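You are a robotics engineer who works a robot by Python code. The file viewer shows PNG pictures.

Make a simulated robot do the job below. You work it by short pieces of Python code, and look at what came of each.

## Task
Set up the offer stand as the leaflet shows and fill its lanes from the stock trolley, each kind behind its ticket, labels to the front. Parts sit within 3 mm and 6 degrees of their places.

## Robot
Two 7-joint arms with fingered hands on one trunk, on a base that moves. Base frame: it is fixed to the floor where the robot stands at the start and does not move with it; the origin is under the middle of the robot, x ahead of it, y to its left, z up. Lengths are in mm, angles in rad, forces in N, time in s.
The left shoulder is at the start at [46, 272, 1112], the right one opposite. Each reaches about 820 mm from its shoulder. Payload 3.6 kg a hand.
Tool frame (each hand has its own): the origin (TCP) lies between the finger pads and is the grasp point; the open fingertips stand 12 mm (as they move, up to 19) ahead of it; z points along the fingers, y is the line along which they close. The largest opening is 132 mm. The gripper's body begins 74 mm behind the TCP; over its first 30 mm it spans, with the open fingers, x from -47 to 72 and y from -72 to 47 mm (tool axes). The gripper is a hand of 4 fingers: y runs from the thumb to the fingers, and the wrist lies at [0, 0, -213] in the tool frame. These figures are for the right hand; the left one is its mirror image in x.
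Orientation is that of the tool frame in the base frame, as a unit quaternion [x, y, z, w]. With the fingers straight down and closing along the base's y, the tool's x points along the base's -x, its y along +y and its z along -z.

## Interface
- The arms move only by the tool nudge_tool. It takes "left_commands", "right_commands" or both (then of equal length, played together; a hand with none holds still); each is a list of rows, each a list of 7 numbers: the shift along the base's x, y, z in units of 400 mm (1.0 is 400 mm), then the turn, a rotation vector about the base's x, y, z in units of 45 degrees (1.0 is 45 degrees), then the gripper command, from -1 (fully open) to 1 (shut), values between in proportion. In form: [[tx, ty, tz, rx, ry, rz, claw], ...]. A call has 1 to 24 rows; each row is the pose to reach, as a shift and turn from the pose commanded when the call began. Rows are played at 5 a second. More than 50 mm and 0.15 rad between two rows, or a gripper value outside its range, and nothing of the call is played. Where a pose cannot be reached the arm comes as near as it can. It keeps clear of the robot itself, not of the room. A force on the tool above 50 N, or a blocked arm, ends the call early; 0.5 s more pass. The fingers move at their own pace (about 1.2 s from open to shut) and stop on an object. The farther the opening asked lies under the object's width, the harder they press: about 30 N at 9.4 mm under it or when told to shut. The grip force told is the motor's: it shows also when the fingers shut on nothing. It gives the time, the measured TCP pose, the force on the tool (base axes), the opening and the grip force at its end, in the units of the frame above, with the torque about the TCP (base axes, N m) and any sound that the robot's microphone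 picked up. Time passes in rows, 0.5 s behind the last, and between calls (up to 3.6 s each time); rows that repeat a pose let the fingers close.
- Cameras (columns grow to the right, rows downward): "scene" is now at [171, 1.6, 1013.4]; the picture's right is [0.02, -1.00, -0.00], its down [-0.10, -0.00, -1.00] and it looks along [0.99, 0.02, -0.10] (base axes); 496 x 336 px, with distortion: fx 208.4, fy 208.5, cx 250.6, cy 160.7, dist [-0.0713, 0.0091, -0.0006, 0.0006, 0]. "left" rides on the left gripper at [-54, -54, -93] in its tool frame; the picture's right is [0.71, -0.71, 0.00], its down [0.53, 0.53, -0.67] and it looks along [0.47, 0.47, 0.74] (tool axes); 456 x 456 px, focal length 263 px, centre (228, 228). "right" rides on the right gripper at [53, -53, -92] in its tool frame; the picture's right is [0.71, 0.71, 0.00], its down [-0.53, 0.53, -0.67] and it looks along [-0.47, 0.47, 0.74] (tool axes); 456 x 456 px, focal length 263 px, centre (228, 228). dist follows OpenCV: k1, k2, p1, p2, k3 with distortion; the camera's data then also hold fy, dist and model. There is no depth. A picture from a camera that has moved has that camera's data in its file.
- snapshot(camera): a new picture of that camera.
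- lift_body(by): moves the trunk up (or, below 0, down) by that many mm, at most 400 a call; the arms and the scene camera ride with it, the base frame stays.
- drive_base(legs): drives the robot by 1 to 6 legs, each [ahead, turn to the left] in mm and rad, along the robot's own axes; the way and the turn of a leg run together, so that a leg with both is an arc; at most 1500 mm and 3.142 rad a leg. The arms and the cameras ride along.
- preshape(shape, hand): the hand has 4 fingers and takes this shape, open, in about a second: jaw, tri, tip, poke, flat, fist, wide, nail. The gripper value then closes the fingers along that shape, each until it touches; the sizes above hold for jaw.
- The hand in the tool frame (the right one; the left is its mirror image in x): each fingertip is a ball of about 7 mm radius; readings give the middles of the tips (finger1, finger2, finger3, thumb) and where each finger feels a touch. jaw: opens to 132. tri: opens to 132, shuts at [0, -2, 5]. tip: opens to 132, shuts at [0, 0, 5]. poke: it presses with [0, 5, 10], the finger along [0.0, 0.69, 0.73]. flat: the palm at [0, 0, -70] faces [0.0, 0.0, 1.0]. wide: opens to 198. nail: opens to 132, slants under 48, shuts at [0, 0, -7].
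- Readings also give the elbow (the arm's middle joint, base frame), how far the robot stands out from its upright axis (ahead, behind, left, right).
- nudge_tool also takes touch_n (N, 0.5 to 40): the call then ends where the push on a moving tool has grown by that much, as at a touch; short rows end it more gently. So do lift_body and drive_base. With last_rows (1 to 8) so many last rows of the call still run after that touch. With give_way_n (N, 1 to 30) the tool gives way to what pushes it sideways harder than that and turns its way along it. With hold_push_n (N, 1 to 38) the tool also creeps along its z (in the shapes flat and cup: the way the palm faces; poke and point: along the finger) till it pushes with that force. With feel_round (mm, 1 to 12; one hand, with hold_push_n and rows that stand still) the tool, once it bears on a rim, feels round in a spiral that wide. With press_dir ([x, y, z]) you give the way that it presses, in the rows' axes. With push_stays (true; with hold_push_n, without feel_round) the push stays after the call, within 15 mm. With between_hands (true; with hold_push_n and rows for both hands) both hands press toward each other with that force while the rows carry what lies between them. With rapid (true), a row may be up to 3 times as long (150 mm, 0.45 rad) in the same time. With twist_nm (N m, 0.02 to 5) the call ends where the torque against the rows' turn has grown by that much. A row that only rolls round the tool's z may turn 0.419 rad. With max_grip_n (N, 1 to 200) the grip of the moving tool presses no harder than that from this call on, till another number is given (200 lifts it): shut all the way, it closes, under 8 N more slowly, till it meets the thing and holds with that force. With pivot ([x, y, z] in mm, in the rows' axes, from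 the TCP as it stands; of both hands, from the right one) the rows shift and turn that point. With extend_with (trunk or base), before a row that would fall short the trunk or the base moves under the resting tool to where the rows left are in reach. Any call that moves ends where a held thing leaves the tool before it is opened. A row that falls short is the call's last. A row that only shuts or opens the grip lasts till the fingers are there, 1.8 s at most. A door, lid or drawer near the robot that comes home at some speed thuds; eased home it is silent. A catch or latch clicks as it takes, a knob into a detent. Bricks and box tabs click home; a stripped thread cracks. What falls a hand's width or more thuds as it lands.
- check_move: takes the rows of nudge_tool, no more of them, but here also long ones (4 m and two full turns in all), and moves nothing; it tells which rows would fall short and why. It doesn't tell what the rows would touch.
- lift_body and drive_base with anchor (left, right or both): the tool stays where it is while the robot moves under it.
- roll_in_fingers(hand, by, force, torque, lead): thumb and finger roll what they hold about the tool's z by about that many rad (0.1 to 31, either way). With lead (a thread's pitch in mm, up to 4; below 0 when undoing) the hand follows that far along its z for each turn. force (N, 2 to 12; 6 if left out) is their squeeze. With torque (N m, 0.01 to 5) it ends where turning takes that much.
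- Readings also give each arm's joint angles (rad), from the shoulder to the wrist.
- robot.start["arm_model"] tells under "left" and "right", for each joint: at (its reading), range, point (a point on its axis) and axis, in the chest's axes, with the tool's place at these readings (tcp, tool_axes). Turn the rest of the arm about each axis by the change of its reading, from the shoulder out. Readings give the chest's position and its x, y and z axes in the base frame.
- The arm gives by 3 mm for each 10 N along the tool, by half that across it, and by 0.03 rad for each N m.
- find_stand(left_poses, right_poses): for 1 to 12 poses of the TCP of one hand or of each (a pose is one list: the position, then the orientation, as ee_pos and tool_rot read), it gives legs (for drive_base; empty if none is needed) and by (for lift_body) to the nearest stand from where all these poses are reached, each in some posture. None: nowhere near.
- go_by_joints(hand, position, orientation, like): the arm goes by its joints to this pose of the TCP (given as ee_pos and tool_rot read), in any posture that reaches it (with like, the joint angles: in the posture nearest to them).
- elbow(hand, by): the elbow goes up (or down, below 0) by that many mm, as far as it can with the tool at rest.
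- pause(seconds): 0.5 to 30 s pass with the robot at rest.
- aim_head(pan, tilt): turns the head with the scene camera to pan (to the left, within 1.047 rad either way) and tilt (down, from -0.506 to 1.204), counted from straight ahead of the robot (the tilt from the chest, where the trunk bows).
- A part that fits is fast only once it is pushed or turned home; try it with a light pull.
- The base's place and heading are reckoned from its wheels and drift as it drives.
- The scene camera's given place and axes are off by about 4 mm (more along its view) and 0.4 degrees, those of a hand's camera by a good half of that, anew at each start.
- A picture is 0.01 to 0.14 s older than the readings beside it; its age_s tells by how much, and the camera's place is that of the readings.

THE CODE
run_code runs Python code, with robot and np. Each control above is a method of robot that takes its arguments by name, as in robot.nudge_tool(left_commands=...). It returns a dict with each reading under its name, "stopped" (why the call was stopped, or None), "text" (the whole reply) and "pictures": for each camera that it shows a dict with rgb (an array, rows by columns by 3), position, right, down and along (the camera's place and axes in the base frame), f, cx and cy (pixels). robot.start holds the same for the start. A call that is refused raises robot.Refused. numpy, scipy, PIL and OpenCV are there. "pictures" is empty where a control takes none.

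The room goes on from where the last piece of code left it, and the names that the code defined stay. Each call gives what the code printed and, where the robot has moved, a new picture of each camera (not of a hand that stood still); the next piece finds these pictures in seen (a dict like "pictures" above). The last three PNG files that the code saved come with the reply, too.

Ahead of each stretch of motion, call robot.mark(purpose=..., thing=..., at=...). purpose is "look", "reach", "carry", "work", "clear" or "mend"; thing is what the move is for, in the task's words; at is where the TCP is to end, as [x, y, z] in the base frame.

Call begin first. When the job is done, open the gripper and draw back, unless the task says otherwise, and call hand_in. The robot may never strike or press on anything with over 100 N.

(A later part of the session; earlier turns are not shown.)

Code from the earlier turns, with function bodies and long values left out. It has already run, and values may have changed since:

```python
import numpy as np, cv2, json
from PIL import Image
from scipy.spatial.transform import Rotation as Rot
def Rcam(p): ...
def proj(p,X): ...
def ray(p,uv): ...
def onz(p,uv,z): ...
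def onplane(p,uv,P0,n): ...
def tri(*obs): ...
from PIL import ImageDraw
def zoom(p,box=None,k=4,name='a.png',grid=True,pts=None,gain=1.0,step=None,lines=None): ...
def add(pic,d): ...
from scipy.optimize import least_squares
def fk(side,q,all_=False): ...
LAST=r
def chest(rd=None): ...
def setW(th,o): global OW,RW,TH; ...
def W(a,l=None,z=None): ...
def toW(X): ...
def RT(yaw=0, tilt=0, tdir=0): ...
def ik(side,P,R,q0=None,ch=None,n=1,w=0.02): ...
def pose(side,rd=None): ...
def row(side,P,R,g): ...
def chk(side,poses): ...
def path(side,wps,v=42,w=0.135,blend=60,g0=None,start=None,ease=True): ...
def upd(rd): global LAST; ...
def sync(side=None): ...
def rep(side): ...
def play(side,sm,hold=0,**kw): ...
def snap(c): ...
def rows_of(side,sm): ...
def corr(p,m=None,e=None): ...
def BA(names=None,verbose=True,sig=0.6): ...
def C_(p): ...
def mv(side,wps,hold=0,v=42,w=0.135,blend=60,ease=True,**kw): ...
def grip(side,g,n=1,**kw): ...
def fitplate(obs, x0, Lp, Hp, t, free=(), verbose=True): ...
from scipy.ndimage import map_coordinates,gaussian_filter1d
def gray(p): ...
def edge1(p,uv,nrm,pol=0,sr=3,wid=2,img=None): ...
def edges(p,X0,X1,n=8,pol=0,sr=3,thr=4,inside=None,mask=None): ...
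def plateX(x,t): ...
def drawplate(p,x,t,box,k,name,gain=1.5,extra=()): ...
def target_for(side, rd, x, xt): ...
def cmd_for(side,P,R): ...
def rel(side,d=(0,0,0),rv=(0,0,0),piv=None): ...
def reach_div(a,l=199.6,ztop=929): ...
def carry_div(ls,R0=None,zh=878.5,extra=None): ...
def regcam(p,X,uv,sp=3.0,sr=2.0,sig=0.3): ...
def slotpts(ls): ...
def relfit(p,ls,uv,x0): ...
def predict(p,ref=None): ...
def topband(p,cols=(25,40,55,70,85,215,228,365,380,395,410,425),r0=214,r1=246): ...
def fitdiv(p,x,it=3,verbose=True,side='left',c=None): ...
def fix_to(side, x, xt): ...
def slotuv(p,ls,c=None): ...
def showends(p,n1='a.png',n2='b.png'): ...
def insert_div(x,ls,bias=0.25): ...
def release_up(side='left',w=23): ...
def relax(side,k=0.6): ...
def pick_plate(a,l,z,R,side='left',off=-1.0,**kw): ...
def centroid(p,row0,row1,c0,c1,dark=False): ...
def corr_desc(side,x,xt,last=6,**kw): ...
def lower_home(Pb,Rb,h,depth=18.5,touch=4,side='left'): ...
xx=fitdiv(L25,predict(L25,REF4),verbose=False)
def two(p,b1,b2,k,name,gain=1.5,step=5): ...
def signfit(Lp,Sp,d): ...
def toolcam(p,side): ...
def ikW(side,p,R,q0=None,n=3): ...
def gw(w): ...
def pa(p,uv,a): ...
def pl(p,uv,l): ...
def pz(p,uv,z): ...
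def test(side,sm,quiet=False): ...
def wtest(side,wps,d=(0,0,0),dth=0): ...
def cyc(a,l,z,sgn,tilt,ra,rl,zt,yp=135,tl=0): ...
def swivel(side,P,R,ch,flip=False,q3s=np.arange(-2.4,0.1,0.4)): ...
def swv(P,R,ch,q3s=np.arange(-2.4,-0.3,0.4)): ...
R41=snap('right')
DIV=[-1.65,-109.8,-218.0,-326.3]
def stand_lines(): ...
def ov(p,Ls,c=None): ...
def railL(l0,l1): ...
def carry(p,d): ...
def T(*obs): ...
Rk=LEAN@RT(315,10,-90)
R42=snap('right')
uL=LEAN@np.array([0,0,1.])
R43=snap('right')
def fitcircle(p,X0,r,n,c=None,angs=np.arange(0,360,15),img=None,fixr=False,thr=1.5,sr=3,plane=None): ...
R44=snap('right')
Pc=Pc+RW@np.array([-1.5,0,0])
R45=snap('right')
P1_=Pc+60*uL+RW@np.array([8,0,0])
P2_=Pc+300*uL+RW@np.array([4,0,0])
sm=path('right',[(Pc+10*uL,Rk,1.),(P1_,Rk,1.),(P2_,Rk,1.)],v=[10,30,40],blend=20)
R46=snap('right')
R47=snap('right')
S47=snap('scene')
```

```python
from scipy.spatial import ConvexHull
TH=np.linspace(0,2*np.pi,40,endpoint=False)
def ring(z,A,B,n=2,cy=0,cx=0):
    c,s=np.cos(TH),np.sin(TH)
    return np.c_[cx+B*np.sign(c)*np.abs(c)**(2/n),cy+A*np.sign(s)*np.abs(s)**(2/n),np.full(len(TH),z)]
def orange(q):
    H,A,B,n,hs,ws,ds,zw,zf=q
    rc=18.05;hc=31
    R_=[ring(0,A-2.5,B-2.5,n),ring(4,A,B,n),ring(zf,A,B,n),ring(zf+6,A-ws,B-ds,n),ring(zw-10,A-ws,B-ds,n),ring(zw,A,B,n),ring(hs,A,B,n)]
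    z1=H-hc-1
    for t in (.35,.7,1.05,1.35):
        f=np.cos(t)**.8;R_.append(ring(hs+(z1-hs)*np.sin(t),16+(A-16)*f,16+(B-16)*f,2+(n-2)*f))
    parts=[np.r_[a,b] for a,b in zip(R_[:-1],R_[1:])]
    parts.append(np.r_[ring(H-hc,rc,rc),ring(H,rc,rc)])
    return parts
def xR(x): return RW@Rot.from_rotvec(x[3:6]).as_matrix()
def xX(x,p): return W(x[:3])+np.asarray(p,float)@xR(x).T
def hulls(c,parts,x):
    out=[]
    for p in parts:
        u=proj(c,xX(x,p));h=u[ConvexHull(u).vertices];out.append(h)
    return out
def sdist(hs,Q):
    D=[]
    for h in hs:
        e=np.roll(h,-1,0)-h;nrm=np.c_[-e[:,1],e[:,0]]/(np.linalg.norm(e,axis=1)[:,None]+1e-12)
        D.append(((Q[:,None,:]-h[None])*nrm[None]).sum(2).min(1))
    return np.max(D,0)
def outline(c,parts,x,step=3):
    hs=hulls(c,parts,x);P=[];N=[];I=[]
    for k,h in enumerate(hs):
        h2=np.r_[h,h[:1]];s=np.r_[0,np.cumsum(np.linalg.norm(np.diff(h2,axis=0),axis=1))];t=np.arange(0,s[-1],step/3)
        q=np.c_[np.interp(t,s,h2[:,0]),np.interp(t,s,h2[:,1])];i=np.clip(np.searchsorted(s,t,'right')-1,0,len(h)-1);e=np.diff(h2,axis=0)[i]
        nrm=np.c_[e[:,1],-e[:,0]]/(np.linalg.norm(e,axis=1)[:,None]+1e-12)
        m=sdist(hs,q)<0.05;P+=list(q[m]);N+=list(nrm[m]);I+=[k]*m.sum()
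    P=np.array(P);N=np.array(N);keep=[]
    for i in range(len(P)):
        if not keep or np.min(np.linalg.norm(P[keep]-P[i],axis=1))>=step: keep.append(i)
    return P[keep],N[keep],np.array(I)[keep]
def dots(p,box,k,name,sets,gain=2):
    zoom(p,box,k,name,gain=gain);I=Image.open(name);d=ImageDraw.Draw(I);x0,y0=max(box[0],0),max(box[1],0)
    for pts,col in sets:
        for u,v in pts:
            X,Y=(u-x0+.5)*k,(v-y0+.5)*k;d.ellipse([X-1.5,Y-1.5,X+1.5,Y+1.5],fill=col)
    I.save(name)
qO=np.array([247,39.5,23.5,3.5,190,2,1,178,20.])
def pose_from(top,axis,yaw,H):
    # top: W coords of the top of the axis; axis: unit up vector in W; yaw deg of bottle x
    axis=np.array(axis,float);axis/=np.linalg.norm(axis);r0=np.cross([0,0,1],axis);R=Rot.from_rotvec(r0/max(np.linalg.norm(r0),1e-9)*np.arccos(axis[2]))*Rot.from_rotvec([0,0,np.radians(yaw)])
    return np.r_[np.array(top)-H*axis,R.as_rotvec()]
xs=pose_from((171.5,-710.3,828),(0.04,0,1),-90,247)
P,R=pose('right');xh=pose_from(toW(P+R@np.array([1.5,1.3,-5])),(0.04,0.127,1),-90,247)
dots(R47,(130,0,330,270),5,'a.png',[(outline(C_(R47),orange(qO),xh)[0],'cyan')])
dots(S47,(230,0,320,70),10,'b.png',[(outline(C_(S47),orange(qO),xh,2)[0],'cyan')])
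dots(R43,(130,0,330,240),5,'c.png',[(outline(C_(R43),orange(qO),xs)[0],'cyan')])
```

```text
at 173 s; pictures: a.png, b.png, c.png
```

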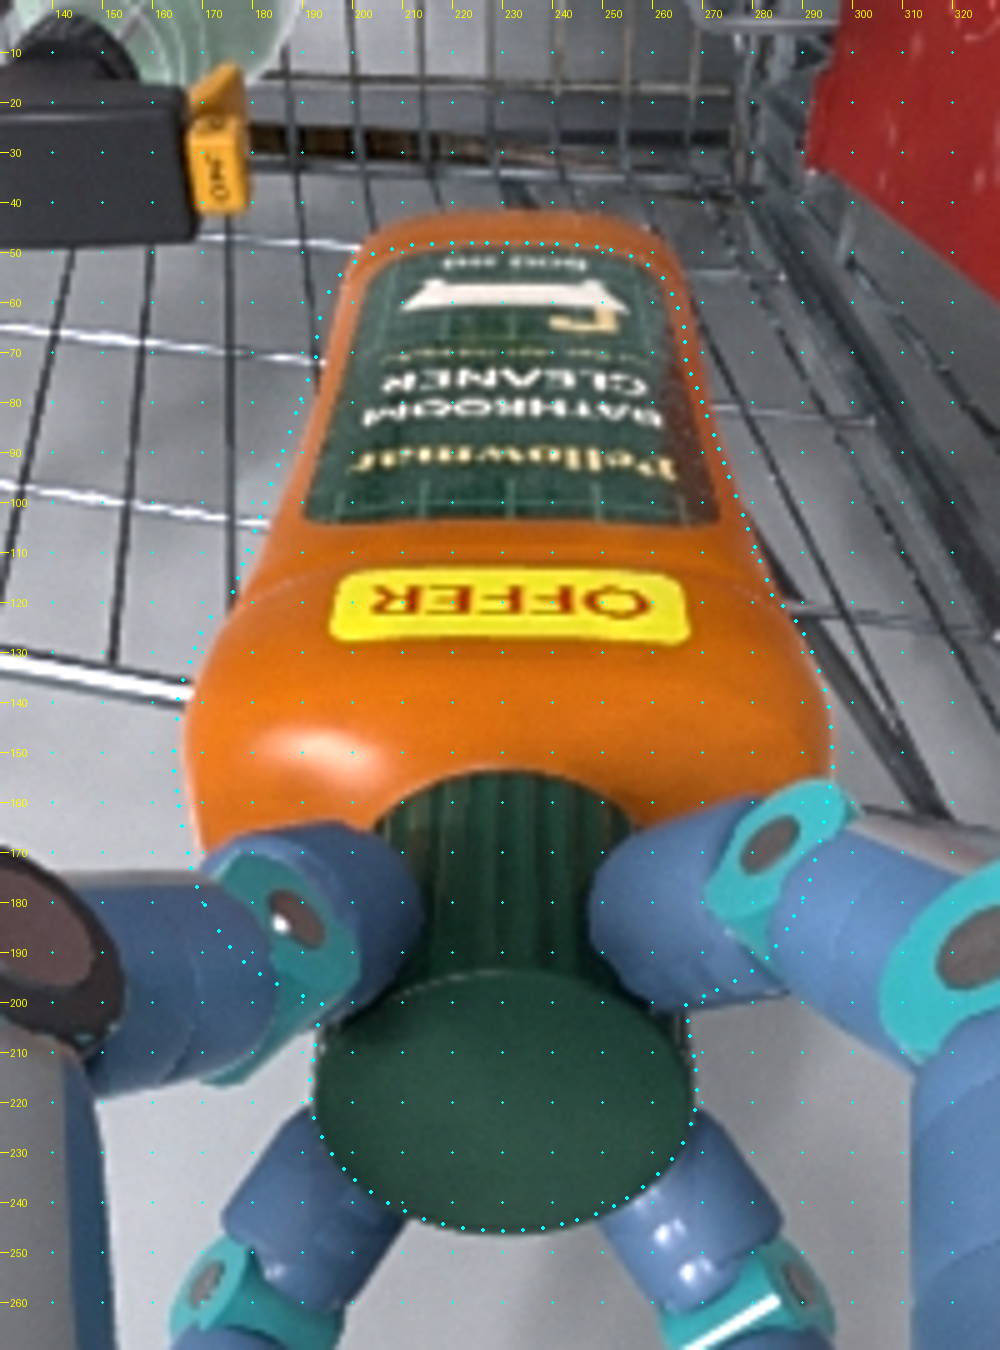

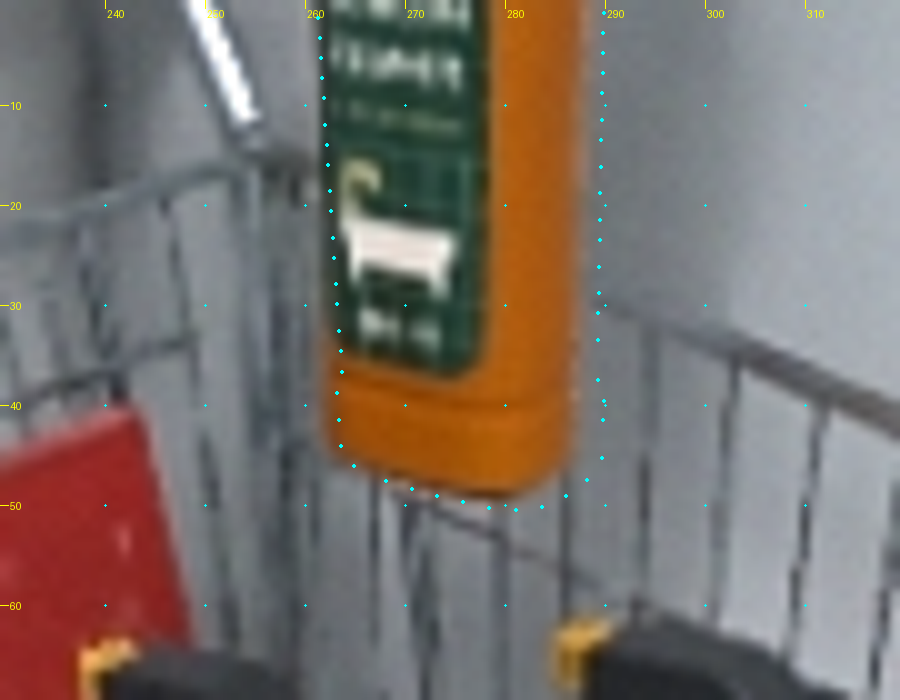

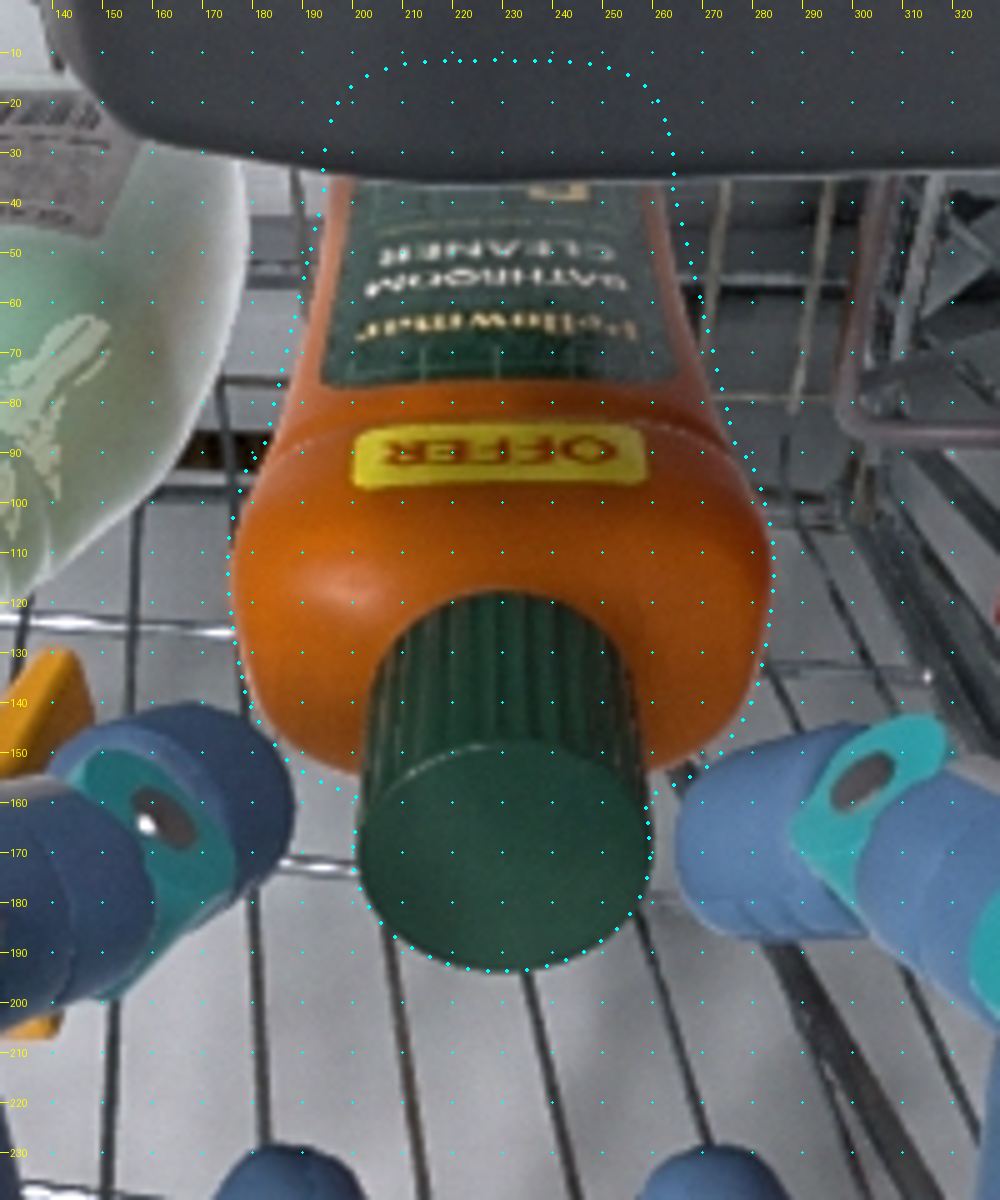

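```python
def samp(p,Q):
    im=p['rgb'].astype(float);return np.stack([map_coordinates(im[...,k],[Q[...,1],Q[...,0]],order=1,mode='nearest') for k in range(3)],-1)
def isO(c): return (c[...,0]>1.35*c[...,2])&(c[...,0]>1.1*c[...,1])
def isCap(c): return (c[...,1]>1.2*c[...,0])&(c[...,1]>1.03*c[...,2])&(c.sum(-1)<230)
def isFinger(c): return (c[...,2]>1.28*c[...,0])&(c[...,2]>30)
def findedges(p,P,N,sr,inside=None,thr=2.0,din=2.0):
    s=np.arange(-sr-3,sr+3.01,.25);Tn=np.c_[-N[:,1],N[:,0]]
    Q=P[:,None,None]+s[None,:,None,None]*N[:,None,None]+np.array([-1,0,1.])[None,None,:,None]*Tn[:,None,None]
    v=samp(p,Q).mean(2);d=np.linalg.norm(gaussian_filter1d(v,3,axis=1,order=1),axis=2)*4
    ok=np.abs(s)<=sr;sc=d*ok
    k=int(din/.25)
    if inside is not None:
        ins=np.roll(inside(v),k,1);out_=np.roll(inside(v),-k-2,1);sc=sc*ins*(~out_)
    fg=isFinger(v);sc=sc*(~np.roll(fg,-k,1))*(~np.roll(fg,k,1))
    pk=(d>=np.roll(d,1,1))&(d>=np.roll(d,-1,1));sc=sc*pk
    i=sc.argmax(1);r=np.arange(len(P));good=sc[r,i]>thr
    i=np.clip(i,1,len(s)-2);y0,y1,y2=d[r,i-1],d[r,i],d[r,i+1];off=.5*(y0-y2)/(y0-2*y1+y2-1e-9)
    E=P+(s[i]+np.clip(off,-1,1)*.25)[:,None]*N
    Hh,Ww=p['rgb'].shape[:2];good&=(E[:,0]>2)&(E[:,0]<Ww-3)&(E[:,1]>2)&(E[:,1]<Hh-3)&(P[:,1]>1)&(P[:,0]>1)
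    return E[good],good
def insO(c): return isO(c)|isCap(c)
def fitmulti(views,xs,q,model,ins,fitq=None,sq=None,srs=(7,3,2),prior=None,step=3):
    # views: list of (pic, cam, pose index, mask)
    xs=[np.array(x,float) for x in xs];q=np.array(q,float);q0=q.copy();fitq=list(fitq or []);x00=[x.copy() for x in xs]
    for sr in srs:
        Es=[]
        for p,c,k,mask in views:
            P,N,I=outline(c,model(q),xs[k],step if p['cam']!='scene' else 2);E,g=findedges(p,P,N,sr if p['cam']!='scene' else max(2,sr*.6),ins)
            if mask is not None: E=E[[bool(mask(e)) for e in E]]
            Es.append(E)
        def f(v):
            qq=q.copy();qq[fitq]=v[6*len(xs):];m=model(qq);X=v[:6*len(xs)].reshape(-1,6)*[1,1,1,.01,.01,.01]
            r=[sdist(hulls(c,m,X[k]),E)/.5 for (p,c,k,_),E in zip(views,Es) if len(E)]
            if fitq: r.append((qq-q0)[fitq]/np.array(sq))
            r+= [np.r_[(X[k]-x00[k])[:3]/15,(X[k]-x00[k])[3:]/.1] for k in range(len(xs))]
            if prior: r.append(prior(X))
            return np.concatenate(r)
        v0=np.r_[(np.array(xs)/[1,1,1,.01,.01,.01]).ravel(),q[fitq]]
        s=least_squares(f,v0,loss='cauchy',f_scale=1.5,diff_step=None,max_nfev=25,jac=lambda v:np.array([(f(v+e*.05)-f(v-e*.05))/.1 for e in np.eye(len(v))]).T)
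        xs=list(s.x[:6*len(xs)].reshape(-1,6)*[1,1,1,.01,.01,.01]);q[fitq]=s.x[6*len(xs):]
    rs=[(len(E),round(float(np.median(np.abs(sdist(hulls(c,model(q),xs[k]),E)))),2)) for (p,c,k,_),E in zip(views,Es) if len(E)]
    return xs,q,Es,rs
def desc(x,H):
    R=Rot.from_rotvec(x[3:6]).as_matrix()
    return 'bottom %s top %s lean(a,l) %s yaw %.1f'%(x[:3].round(1),(x[:3]+H*R[:,2]).round(1),np.degrees(R[:2,2]).round(2),np.degrees(np.arctan2(R[1,0],R[0,0])))
import time;t0=time.time()
views=[(R42,C_(R42),0,lambda e:e[1]>55),(R43,C_(R43),0,lambda e:e[1]>38),(R44,C_(R44),0,lambda e:e[1]>86),(R47,C_(R47),1,None),(S47,C_(S47),1,None)]
xx,q1,Es,rs=fitmulti(views,[xs,xh],qO,orange,insO,fitq=range(9),sq=[6,2,1.5,.7,6,2,1.5,8,3])
print(q1,rs,time.time()-t0)
for x in xx: print(desc(x,q1[0]))
dots(R47,(130,0,330,270),5,'a.png',[(outline(C_(R47),orange(q1),xx[1])[0],'cyan'),(Es[3],'red')])
dots(S47,(230,0,320,70),10,'b.png',[(outline(C_(S47),orange(q1),xx[1],2)[0],'cyan'),(Es[4],'red')])
```

```text
code116:5: RuntimeWarning: divide by zero encountered in power
  return np.c_[cx+B*np.sign(c)*np.abs(c)**(2/n),cy+A*np.sign(s)*np.abs(s)**(2/n),np.full(len(TH),z)]
code116:5: RuntimeWarning: invalid value encountered in multiply
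  return np.c_[cx+B*np.sign(c)*np.abs(c)**(2/n),cy+A*np.sign(s)*np.abs(s)**(2/n),np.full(len(TH),z)]
code116:5: RuntimeWarning: overflow encountered in power
  return np.c_[cx+B*np.sign(c)*np.abs(c)**(2/n),cy+A*np.sign(s)*np.abs(s)**(2/n),np.full(len(TH),z)]
Traceback (most recent call last):
  File "code117", line 48, in <module>
    xx,q1,Es,rs=fitmulti(views,[xs,xh],qO,orange,insO,fitq=range(9),sq=[6,2,1.5,.7,6,2,1.5,8,3])
                ~~~~~~~~^^^^^^^^^^^^^^^^^^^^^^^^^^^^^^^^^^^^^^^^^^^^^^^^^^^^^^^^^^^^^^^^^^^^^^^^
  File "code117", line 39, in fitmulti
    s=least_squares(f,v0,loss='cauchy',f_scale=1.5,diff_step=None,max_nfev=25,jac=lambda v:np.array([(f(v+e*.05)-f(v-e*.05))/.1 for e in np.eye(len(v))]).T)
  File "code117", line 33, in f
    r=[sdist(hulls(c,m,X[k]),E)/.5 for (p,c,k,_),E in zip(views,Es) if len(E)]
             ~~~~~^^^^^^^^^^
  File "code116", line 21, in hulls
    u=proj(c,xX(x,p));h=u[ConvexHull(u).vertices];out.append(h)
                          ~~~~~~~~~~^^^
ValueError: Points cannot contain NaN
at 173 s; pictures: none, as the robot has not moved
```

```python
def hulls(c,parts,x):
    n=np.cumsum([0]+[len(p) for p in parts]);U=proj(c,xX(x,np.concatenate(parts)));out=[]
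    for i in range(len(parts)):
        u=U[n[i]:n[i+1]];idx=cv2.convexHull(u.astype(np.float32),returnPoints=False,clockwise=False)[:,0];h=u[idx]
        if np.sum(h[:,0]*np.roll(h[:,1],-1)-h[:,1]*np.roll(h[:,0],-1))<0: h=h[::-1]
        out.append(h)
    return out
SC6=np.array([1,1,1,.01,.01,.01])
def fitmulti(views,xs,q,model,ins,fitq=None,sq=None,srs=(7,3,2),prior=None,step=3,sx=(15,.1),thr=2.0):
    xs=[np.array(x,float) for x in xs];q=np.array(q,float);q0=q.copy();fitq=list(fitq or []);x00=[x.copy() for x in xs]
    sq=np.array(sq if fitq else [],float);nx=6*len(xs)
    for sr in srs:
        Es=[]
        for p,c,k,mask in views:
            P,N,I=outline(c,model(q),xs[k],step if p['cam']!='scene' else 2);E,g=findedges(p,P,N,sr if p['cam']!='scene' else max(2,sr*.6),ins,thr=thr)
            if mask is not None and len(E): E=E[np.array([bool(mask(e)) for e in E])]
            Es.append(E)
        ne=sum(len(E) for E in Es)
        def f(v):
            qq=q0.copy();qq[fitq]=q0[fitq]+v[nx:]*sq;m=model(qq);X=v[:nx].reshape(-1,6)*SC6
            r=[sdist(hulls(c,m,X[k]),E)/.6 for (p,c,k,_),E in zip(views,Es) if len(E)]
            r.append(v[nx:]*1.5)
            r+= [np.r_[(X[k]-x00[k])[:3]/sx[0],(X[k]-x00[k])[3:]/sx[1]] for k in range(len(xs))]
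            if prior: r.append(prior(X))
            return np.concatenate(r)
        v=np.r_[(np.array(xs)/SC6).ravel(),(q-q0)[fitq]/sq]
        for it in range(5):
            r=f(v);J=np.array([(f(v+e*.03)-r)/.03 for e in np.eye(len(v))]).T
            w=np.ones(len(r));w[:ne]=1/(1+(r[:ne]/max(1.2,sr/1.5/(it+1)*1.5))**2)
            Hs=J.T@(J*w[:,None]);dv=-np.linalg.solve(Hs+.05*np.eye(len(v)),J.T@(w*r))
            m_=max(1,np.abs(dv[nx:]).max()/.7 if fitq else 0,np.abs(dv).max()/6);v=v+dv/m_
            if np.abs(dv).max()<.03: break
        xs=list(v[:nx].reshape(-1,6)*SC6);q[fitq]=q0[fitq]+v[nx:]*sq
    global SD;SD=np.sqrt(np.diag(np.linalg.inv(Hs)))
    rs=[(len(E),round(float(np.median(np.abs(sdist(hulls(c,model(q),xs[k]),E)))),2)) for (p,c,k,_),E in zip(views,Es) if len(E)]
    return xs,q,Es,rs
t0=time.time()
xx,q1,Es,rs=fitmulti(views,[xs,xh],qO,orange,insO,fitq=range(9),sq=[6,2,1.5,.7,6,2,1.5,8,3])
print(q1,rs,time.time()-t0);print(SD)
for x in xx: print(desc(x,q1[0]))
dots(R47,(130,0,330,270),5,'a.png',[(outline(C_(R47),orange(q1),xx[1])[0],'cyan'),(Es[3],'red')])
dots(S47,(230,0,320,70),10,'b.png',[(outline(C_(S47),orange(q1),xx[1],2)[0],'cyan'),(Es[4],'red')])
```

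```text
[243.79  39.18  23.05   2.65 184.03   2.97   0.55 167.42  18.84] [(43, 0.5), (87, 0.4), (56, 0.43), (89, 0.35), (39, 0.19)] 4.073240518569946
[0.21 0.74 0.84 0.3  0.3  0.87 0.2  0.36 0.68 0.18 0.2  0.91 0.14 0.08 0.26 0.1  0.18 0.09 0.53 0.16 0.5 ]
bottom [ 160.2 -710.   584.2] top [ 171.8 -710.6  827.7] lean(a,l) [ 2.73 -0.14] yaw -89.5
bottom [ 180.8 -732.7  878.1] top [ 187.8 -709.5 1120.7] lean(a,l) [1.64 5.47] yaw -88.8
at 173 s; pictures: a.png, b.png
```

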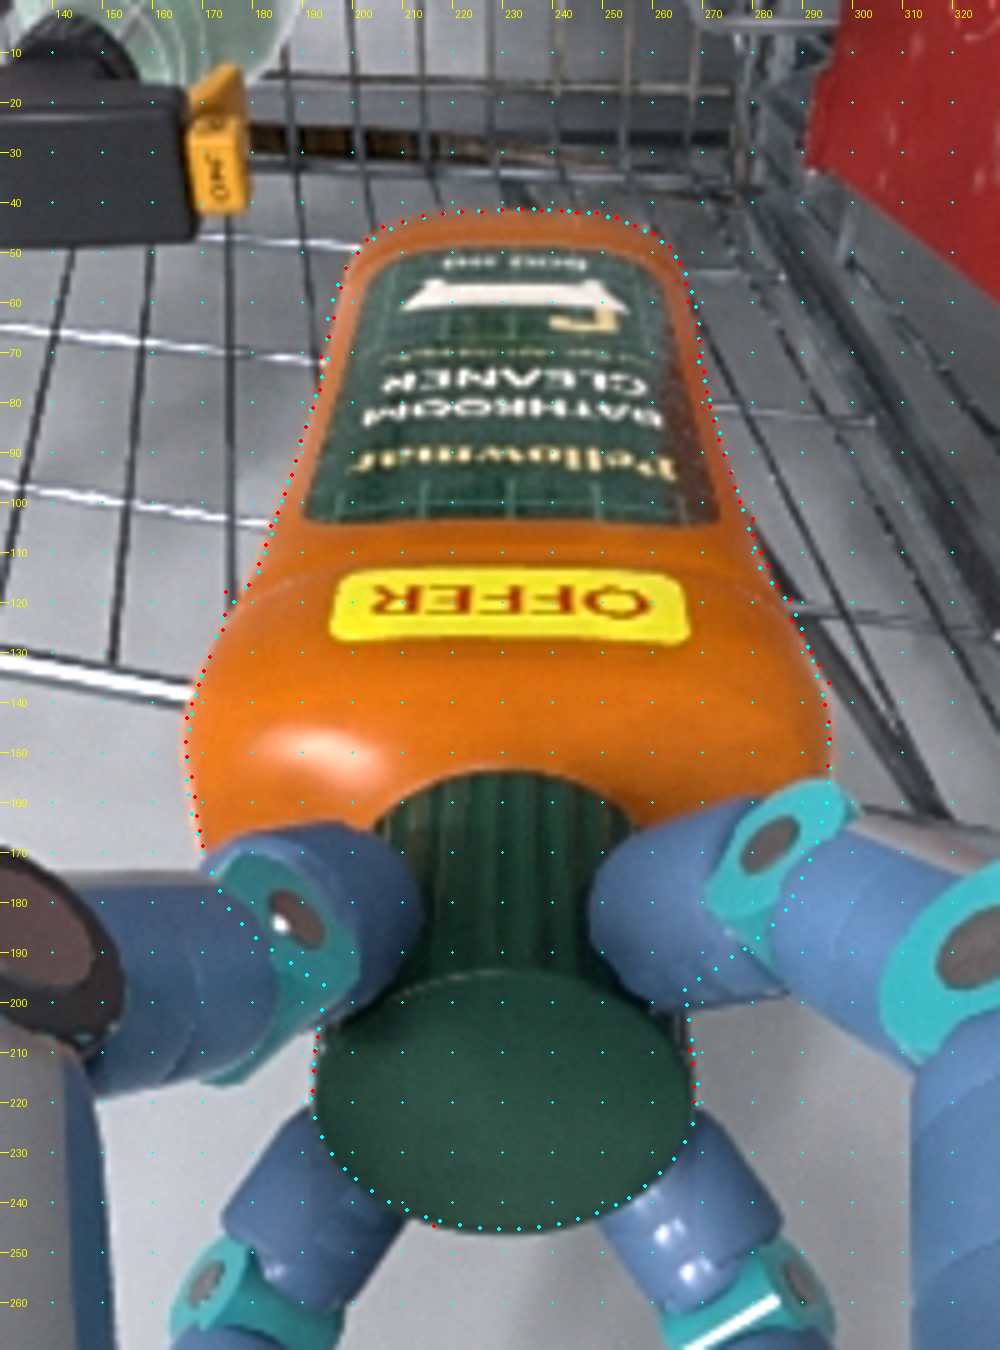

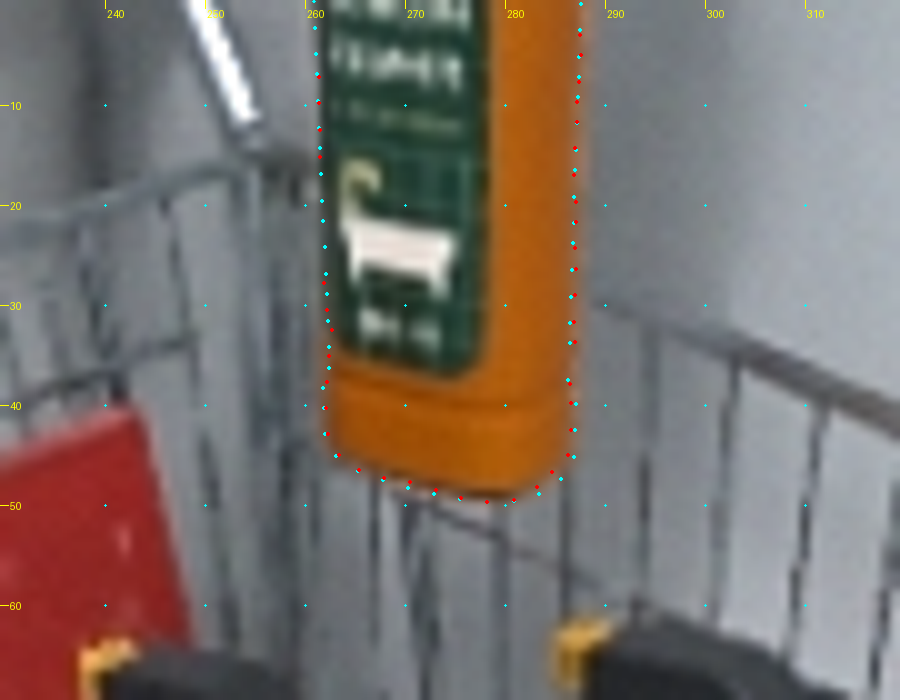

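```python
def isFinger(c): return (c[...,2]>1.25*c[...,0])&(c[...,2]>22)&(c[...,2]>0.95*c[...,1])
qO=q1.copy()
def inhand(x,rd=None,side='right'):
    P,R=pose(side,rd);return R.T@(W(x[:3])-P),R.T@xR(x)
def held(ih,rd=None,side='right'):
    P,R=pose(side,rd);return np.r_[toW(P+R@ih[0]),Rot.from_matrix(RW.T@R@ih[1]).as_rotvec()]
def toolfor(ih,pos,rv=(0,0,0)):
    Rb=RW@Rot.from_rotvec(np.array(rv,float)).as_matrix();R=Rb@ih[1].T;return W(pos)-R@ih[0],R
ih=inhand(xx[1],R47['rd']);print(ih[0])
def yawv(d): return (0,0,np.radians(d))
wps=[(*toolfor(ih,(150,-590,935),yawv(-68)),1.),(*toolfor(ih,(105,-340,955),yawv(-25)),1.),(*toolfor(ih,(125,-56,950),yawv(0)),1.),(*toolfor(ih,(178,-55.7,880),yawv(0)),1.)]
sm=path('right',wps,v=[40,42,42,30],blend=[60,60,18])
for P,R,g in sm:
    xb=toW(P+R@ih[0]);print(xb.round(0),toW(P).round(0))
test('right',sm)
```

```text
[ 16.74  -9.51 238.  ]
[ 177. -712.  886.] [ 180. -692. 1124.]
[ 169. -671.  903.] [ 169. -658. 1141.]
[ 160. -629.  919.] [ 159. -623. 1157.]
[ 151. -585.  931.] [ 149. -586. 1169.]
[ 142. -545.  938.] [ 140. -546. 1177.]
[ 135. -503.  942.] [ 133. -505. 1181.]
[ 127. -462.  945.] [ 126. -464. 1184.]
[ 120. -421.  949.] [ 119. -423. 1187.]
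[ 113. -380.  952.] [ 112. -381. 1190.]
[ 109. -338.  954.] [ 108. -340. 1192.]
[ 108. -296.  954.] [ 108. -298. 1193.]
[ 111. -254.  953.] [ 111. -256. 1192.]
[ 114. -212.  953.] [ 114. -214. 1192.]
[ 117. -171.  952.] [ 117. -173. 1191.]
[ 120. -129.  951.] [ 120. -131. 1190.]
[123. -87. 951.] [ 123.  -89. 1189.]
[133. -56. 940.] [ 133.  -58. 1178.]
[151. -56. 916.] [ 151.  -58. 1155.]
[169. -56. 892.] [ 169.  -58. 1131.]
[178. -56. 880.] [ 178.  -58. 1119.]
20 rows: every row is in reach
at 173 s; pictures: scene
```

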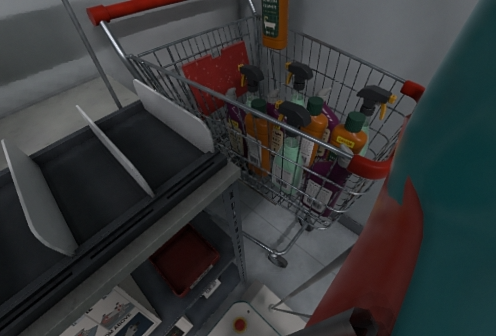

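```python
rd=robot.aim_head(pan=-0.08,tilt=0.38);upd(rd)
wps=[(*toolfor(ih,(150,-590,935),yawv(-68)),1.),(*toolfor(ih,(105,-340,955),yawv(-25)),1.),(*toolfor(ih,(120,-110,953),yawv(-2)),1.),(*toolfor(ih,(128,-56,948),yawv(0)),1.),(*toolfor(ih,(178,-55.7,880),yawv(0)),1.)]
sm=path('right',wps,v=[38,42,42,24,26],blend=[60,60,20,16])
play('right',sm,hold=1)
R48=snap('right');S48=snap('scene')
xh=held(ih);print(desc(xh,qO[0]))
dots(R48,(60,0,400,270),4,'a.png',[(outline(C_(R48),orange(qO),xh)[0],'cyan')],gain=1.6)
zoom(S48,(90,0,400,336),4,'b.png',gain=1.6,lines=ov(S48,stand_lines()))
```

```text
right t 180.7 W [ 178.26  -56.48 1118.2 ] err [ 0.07  1.27 -0.57] rot [-0.003, 0.005, -0.0] F [ 0.88  0.44 -5.6 ] T [0.02, -0.01, 0.01] w 33.7 gf 29.9 stop None
   q [1.874, 0.08, -1.421, 0.784, 1.798, -1.548, 0.298] elbow [  -2.94 -291.09 1323.1 ]
   ! right_touch: [[17.2, 0.4, 3.6], [0.3, 19.2, 4.3], [-19.2, 0.0, 3.9], [0.3, -16.9, 4.3]]
   ! right joints allow a turn about the tool's z of: [2.618, -3.316]
bottom [177.  -55.1 879.4] top [ 178.1  -54.4 1123.2] lean(a,l) [0.26 0.16] yaw -0.0
at 181 s; pictures: scene, right, a.png, b.png
```

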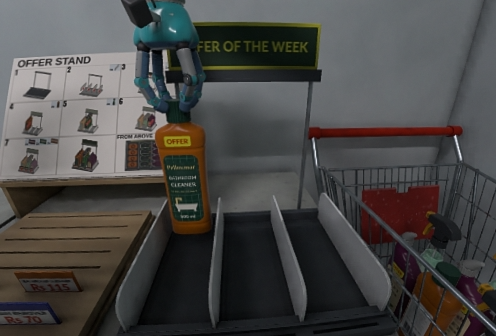

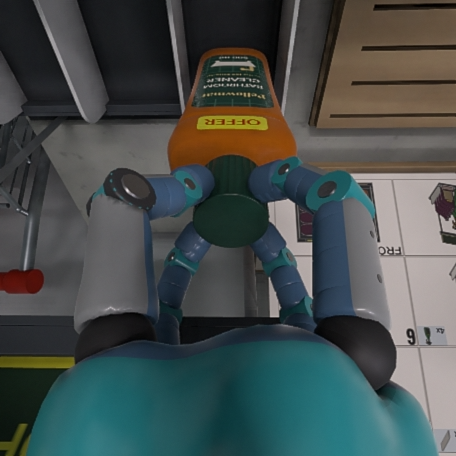

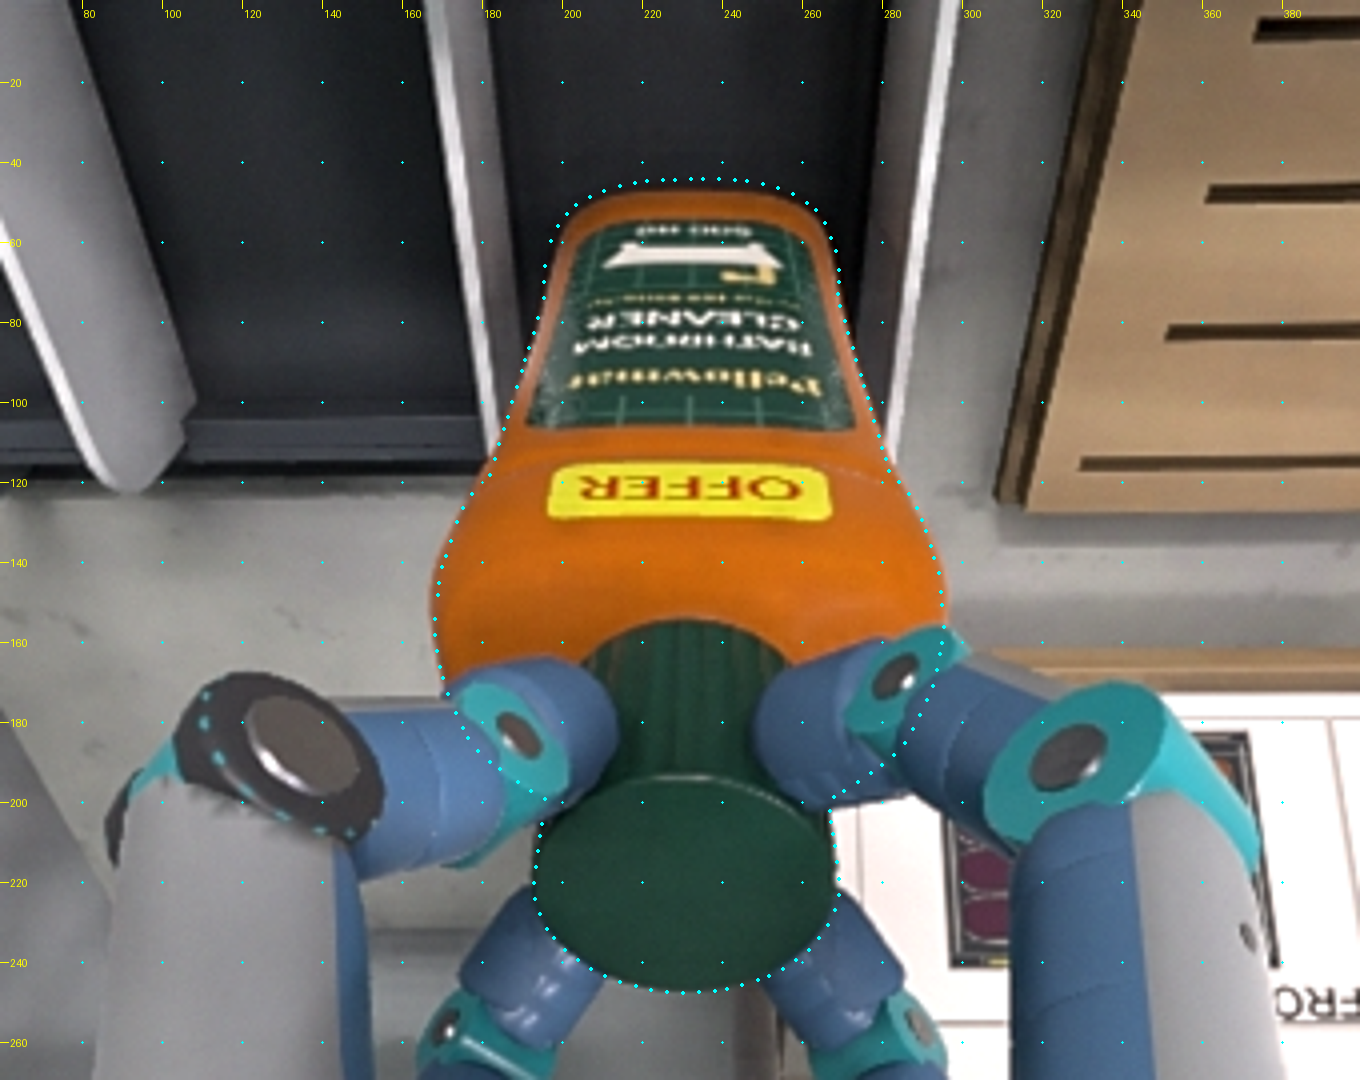

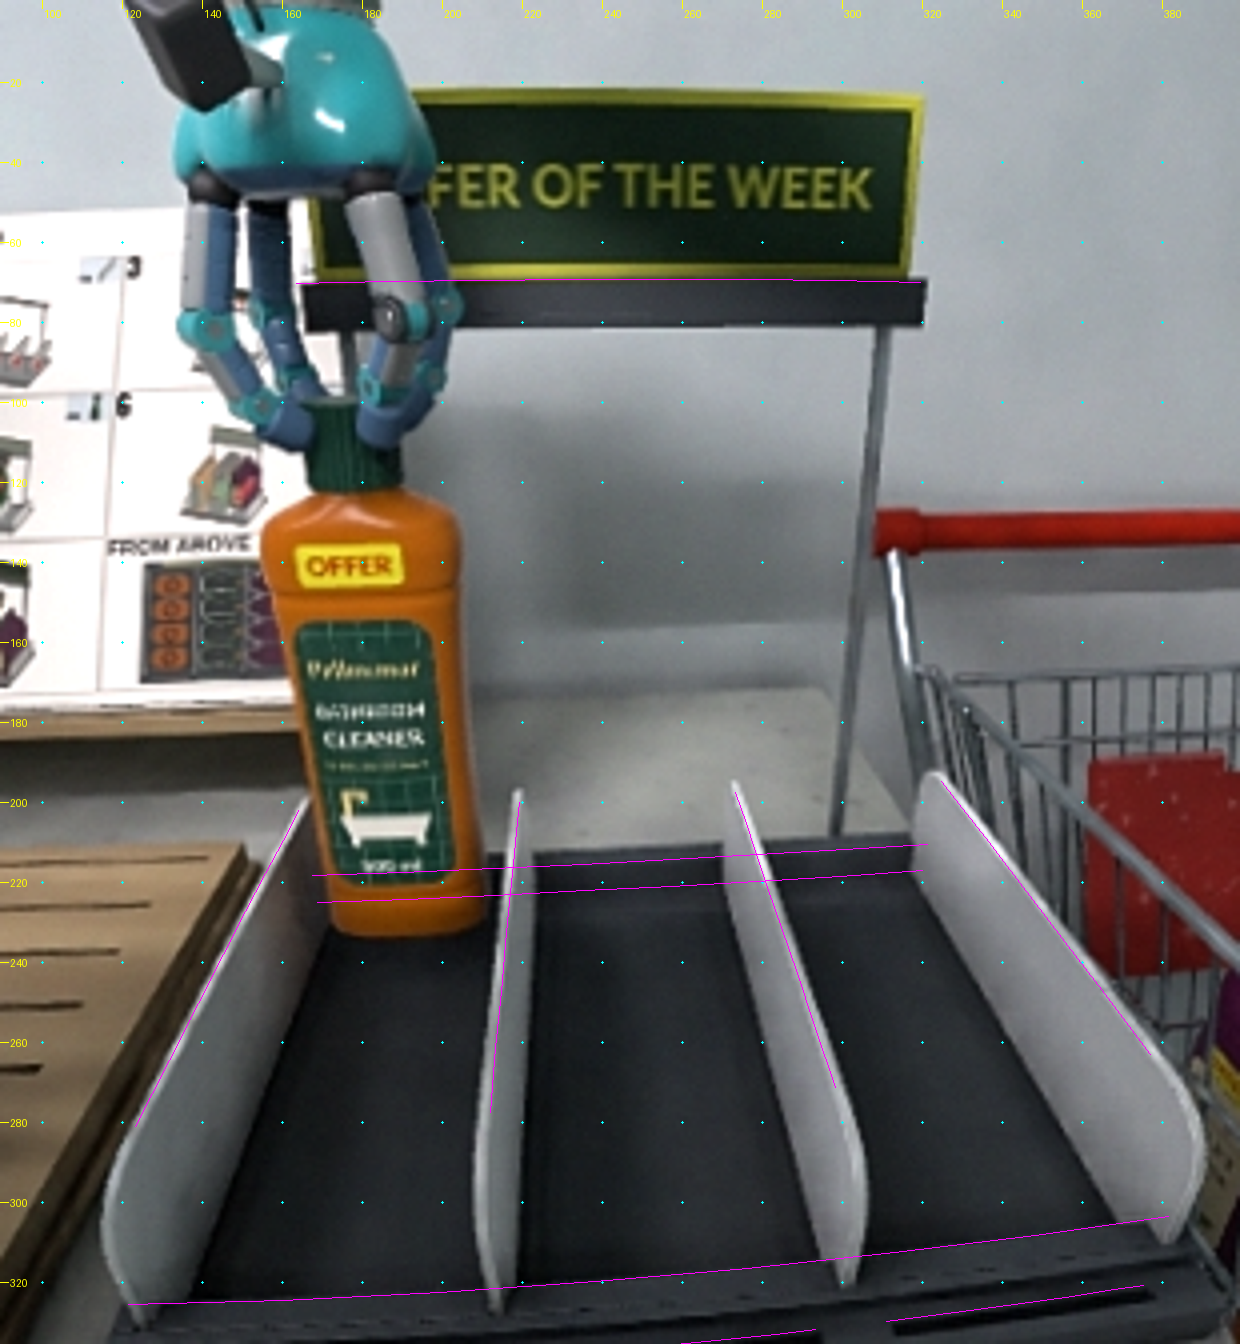

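```python
for p in (R41,R42,R43,R44,R45,R46,R47,R48):
    P,R=pose('right',p['rd']);print(R.T@(p['position']-P),np.round(R.T@p['along']*1000,1),np.round(R.T@p['right']*1000,1))
Ls=[[(10,l+s,853.5),(217,l+s,853.5)] for l in DIV for s in(2,-2)]+[[(a,5,z),(a,-333,z)] for a,z in[(217.8,853.5),(217.8,871.5),(228,871.5)]]
zoom(R48,(0,0,200,140),7,'a.png',gain=3.2,lines=ov(R48,Ls))
zoom(R48,(0,0,200,140),7,'b.png',gain=3.2,grid=False)
zoom(S48,(110,190,400,336),5,'c.png',gain=3,lines=ov(S48,Ls+[[(2.2,5,871.5),(2.2,-333,871.5)],[(-17.5,5,867.5),(-17.5,-333,867.5)]]))
```

```text
[ 56.22 -52.21 -91.13] [-474.   471.9  743.5] [705.9 708.3   0.4]
[ 51.17 -53.72 -90.7 ] [-473.5  472.4  743.4] [706.  708.2  -0.3]
[ 52.96 -53.03 -91.42] [-472.4  470.9  745. ] [706.4 707.8   0.6]
[ 52.38 -52.45 -91.45] [-473.4  471.2  744.2] [704.4 709.8  -1.2]
[ 52.67 -54.15 -90.12] [-474.2  473.6  742.3] [708.3 705.8   2.1]
[ 52.53 -52.15 -91.84] [-472.6  472.4  744. ] [708.4 705.9   1.7]
[ 52.44 -52.1  -91.83] [-472.5  472.5  744. ] [708.3 705.9   1.6]
[ 53.64 -53.79 -92.44] [-472.1  471.3  745. ] [707.2 707.    0.9]
at 181 s; pictures: a.png, b.png, c.png
```

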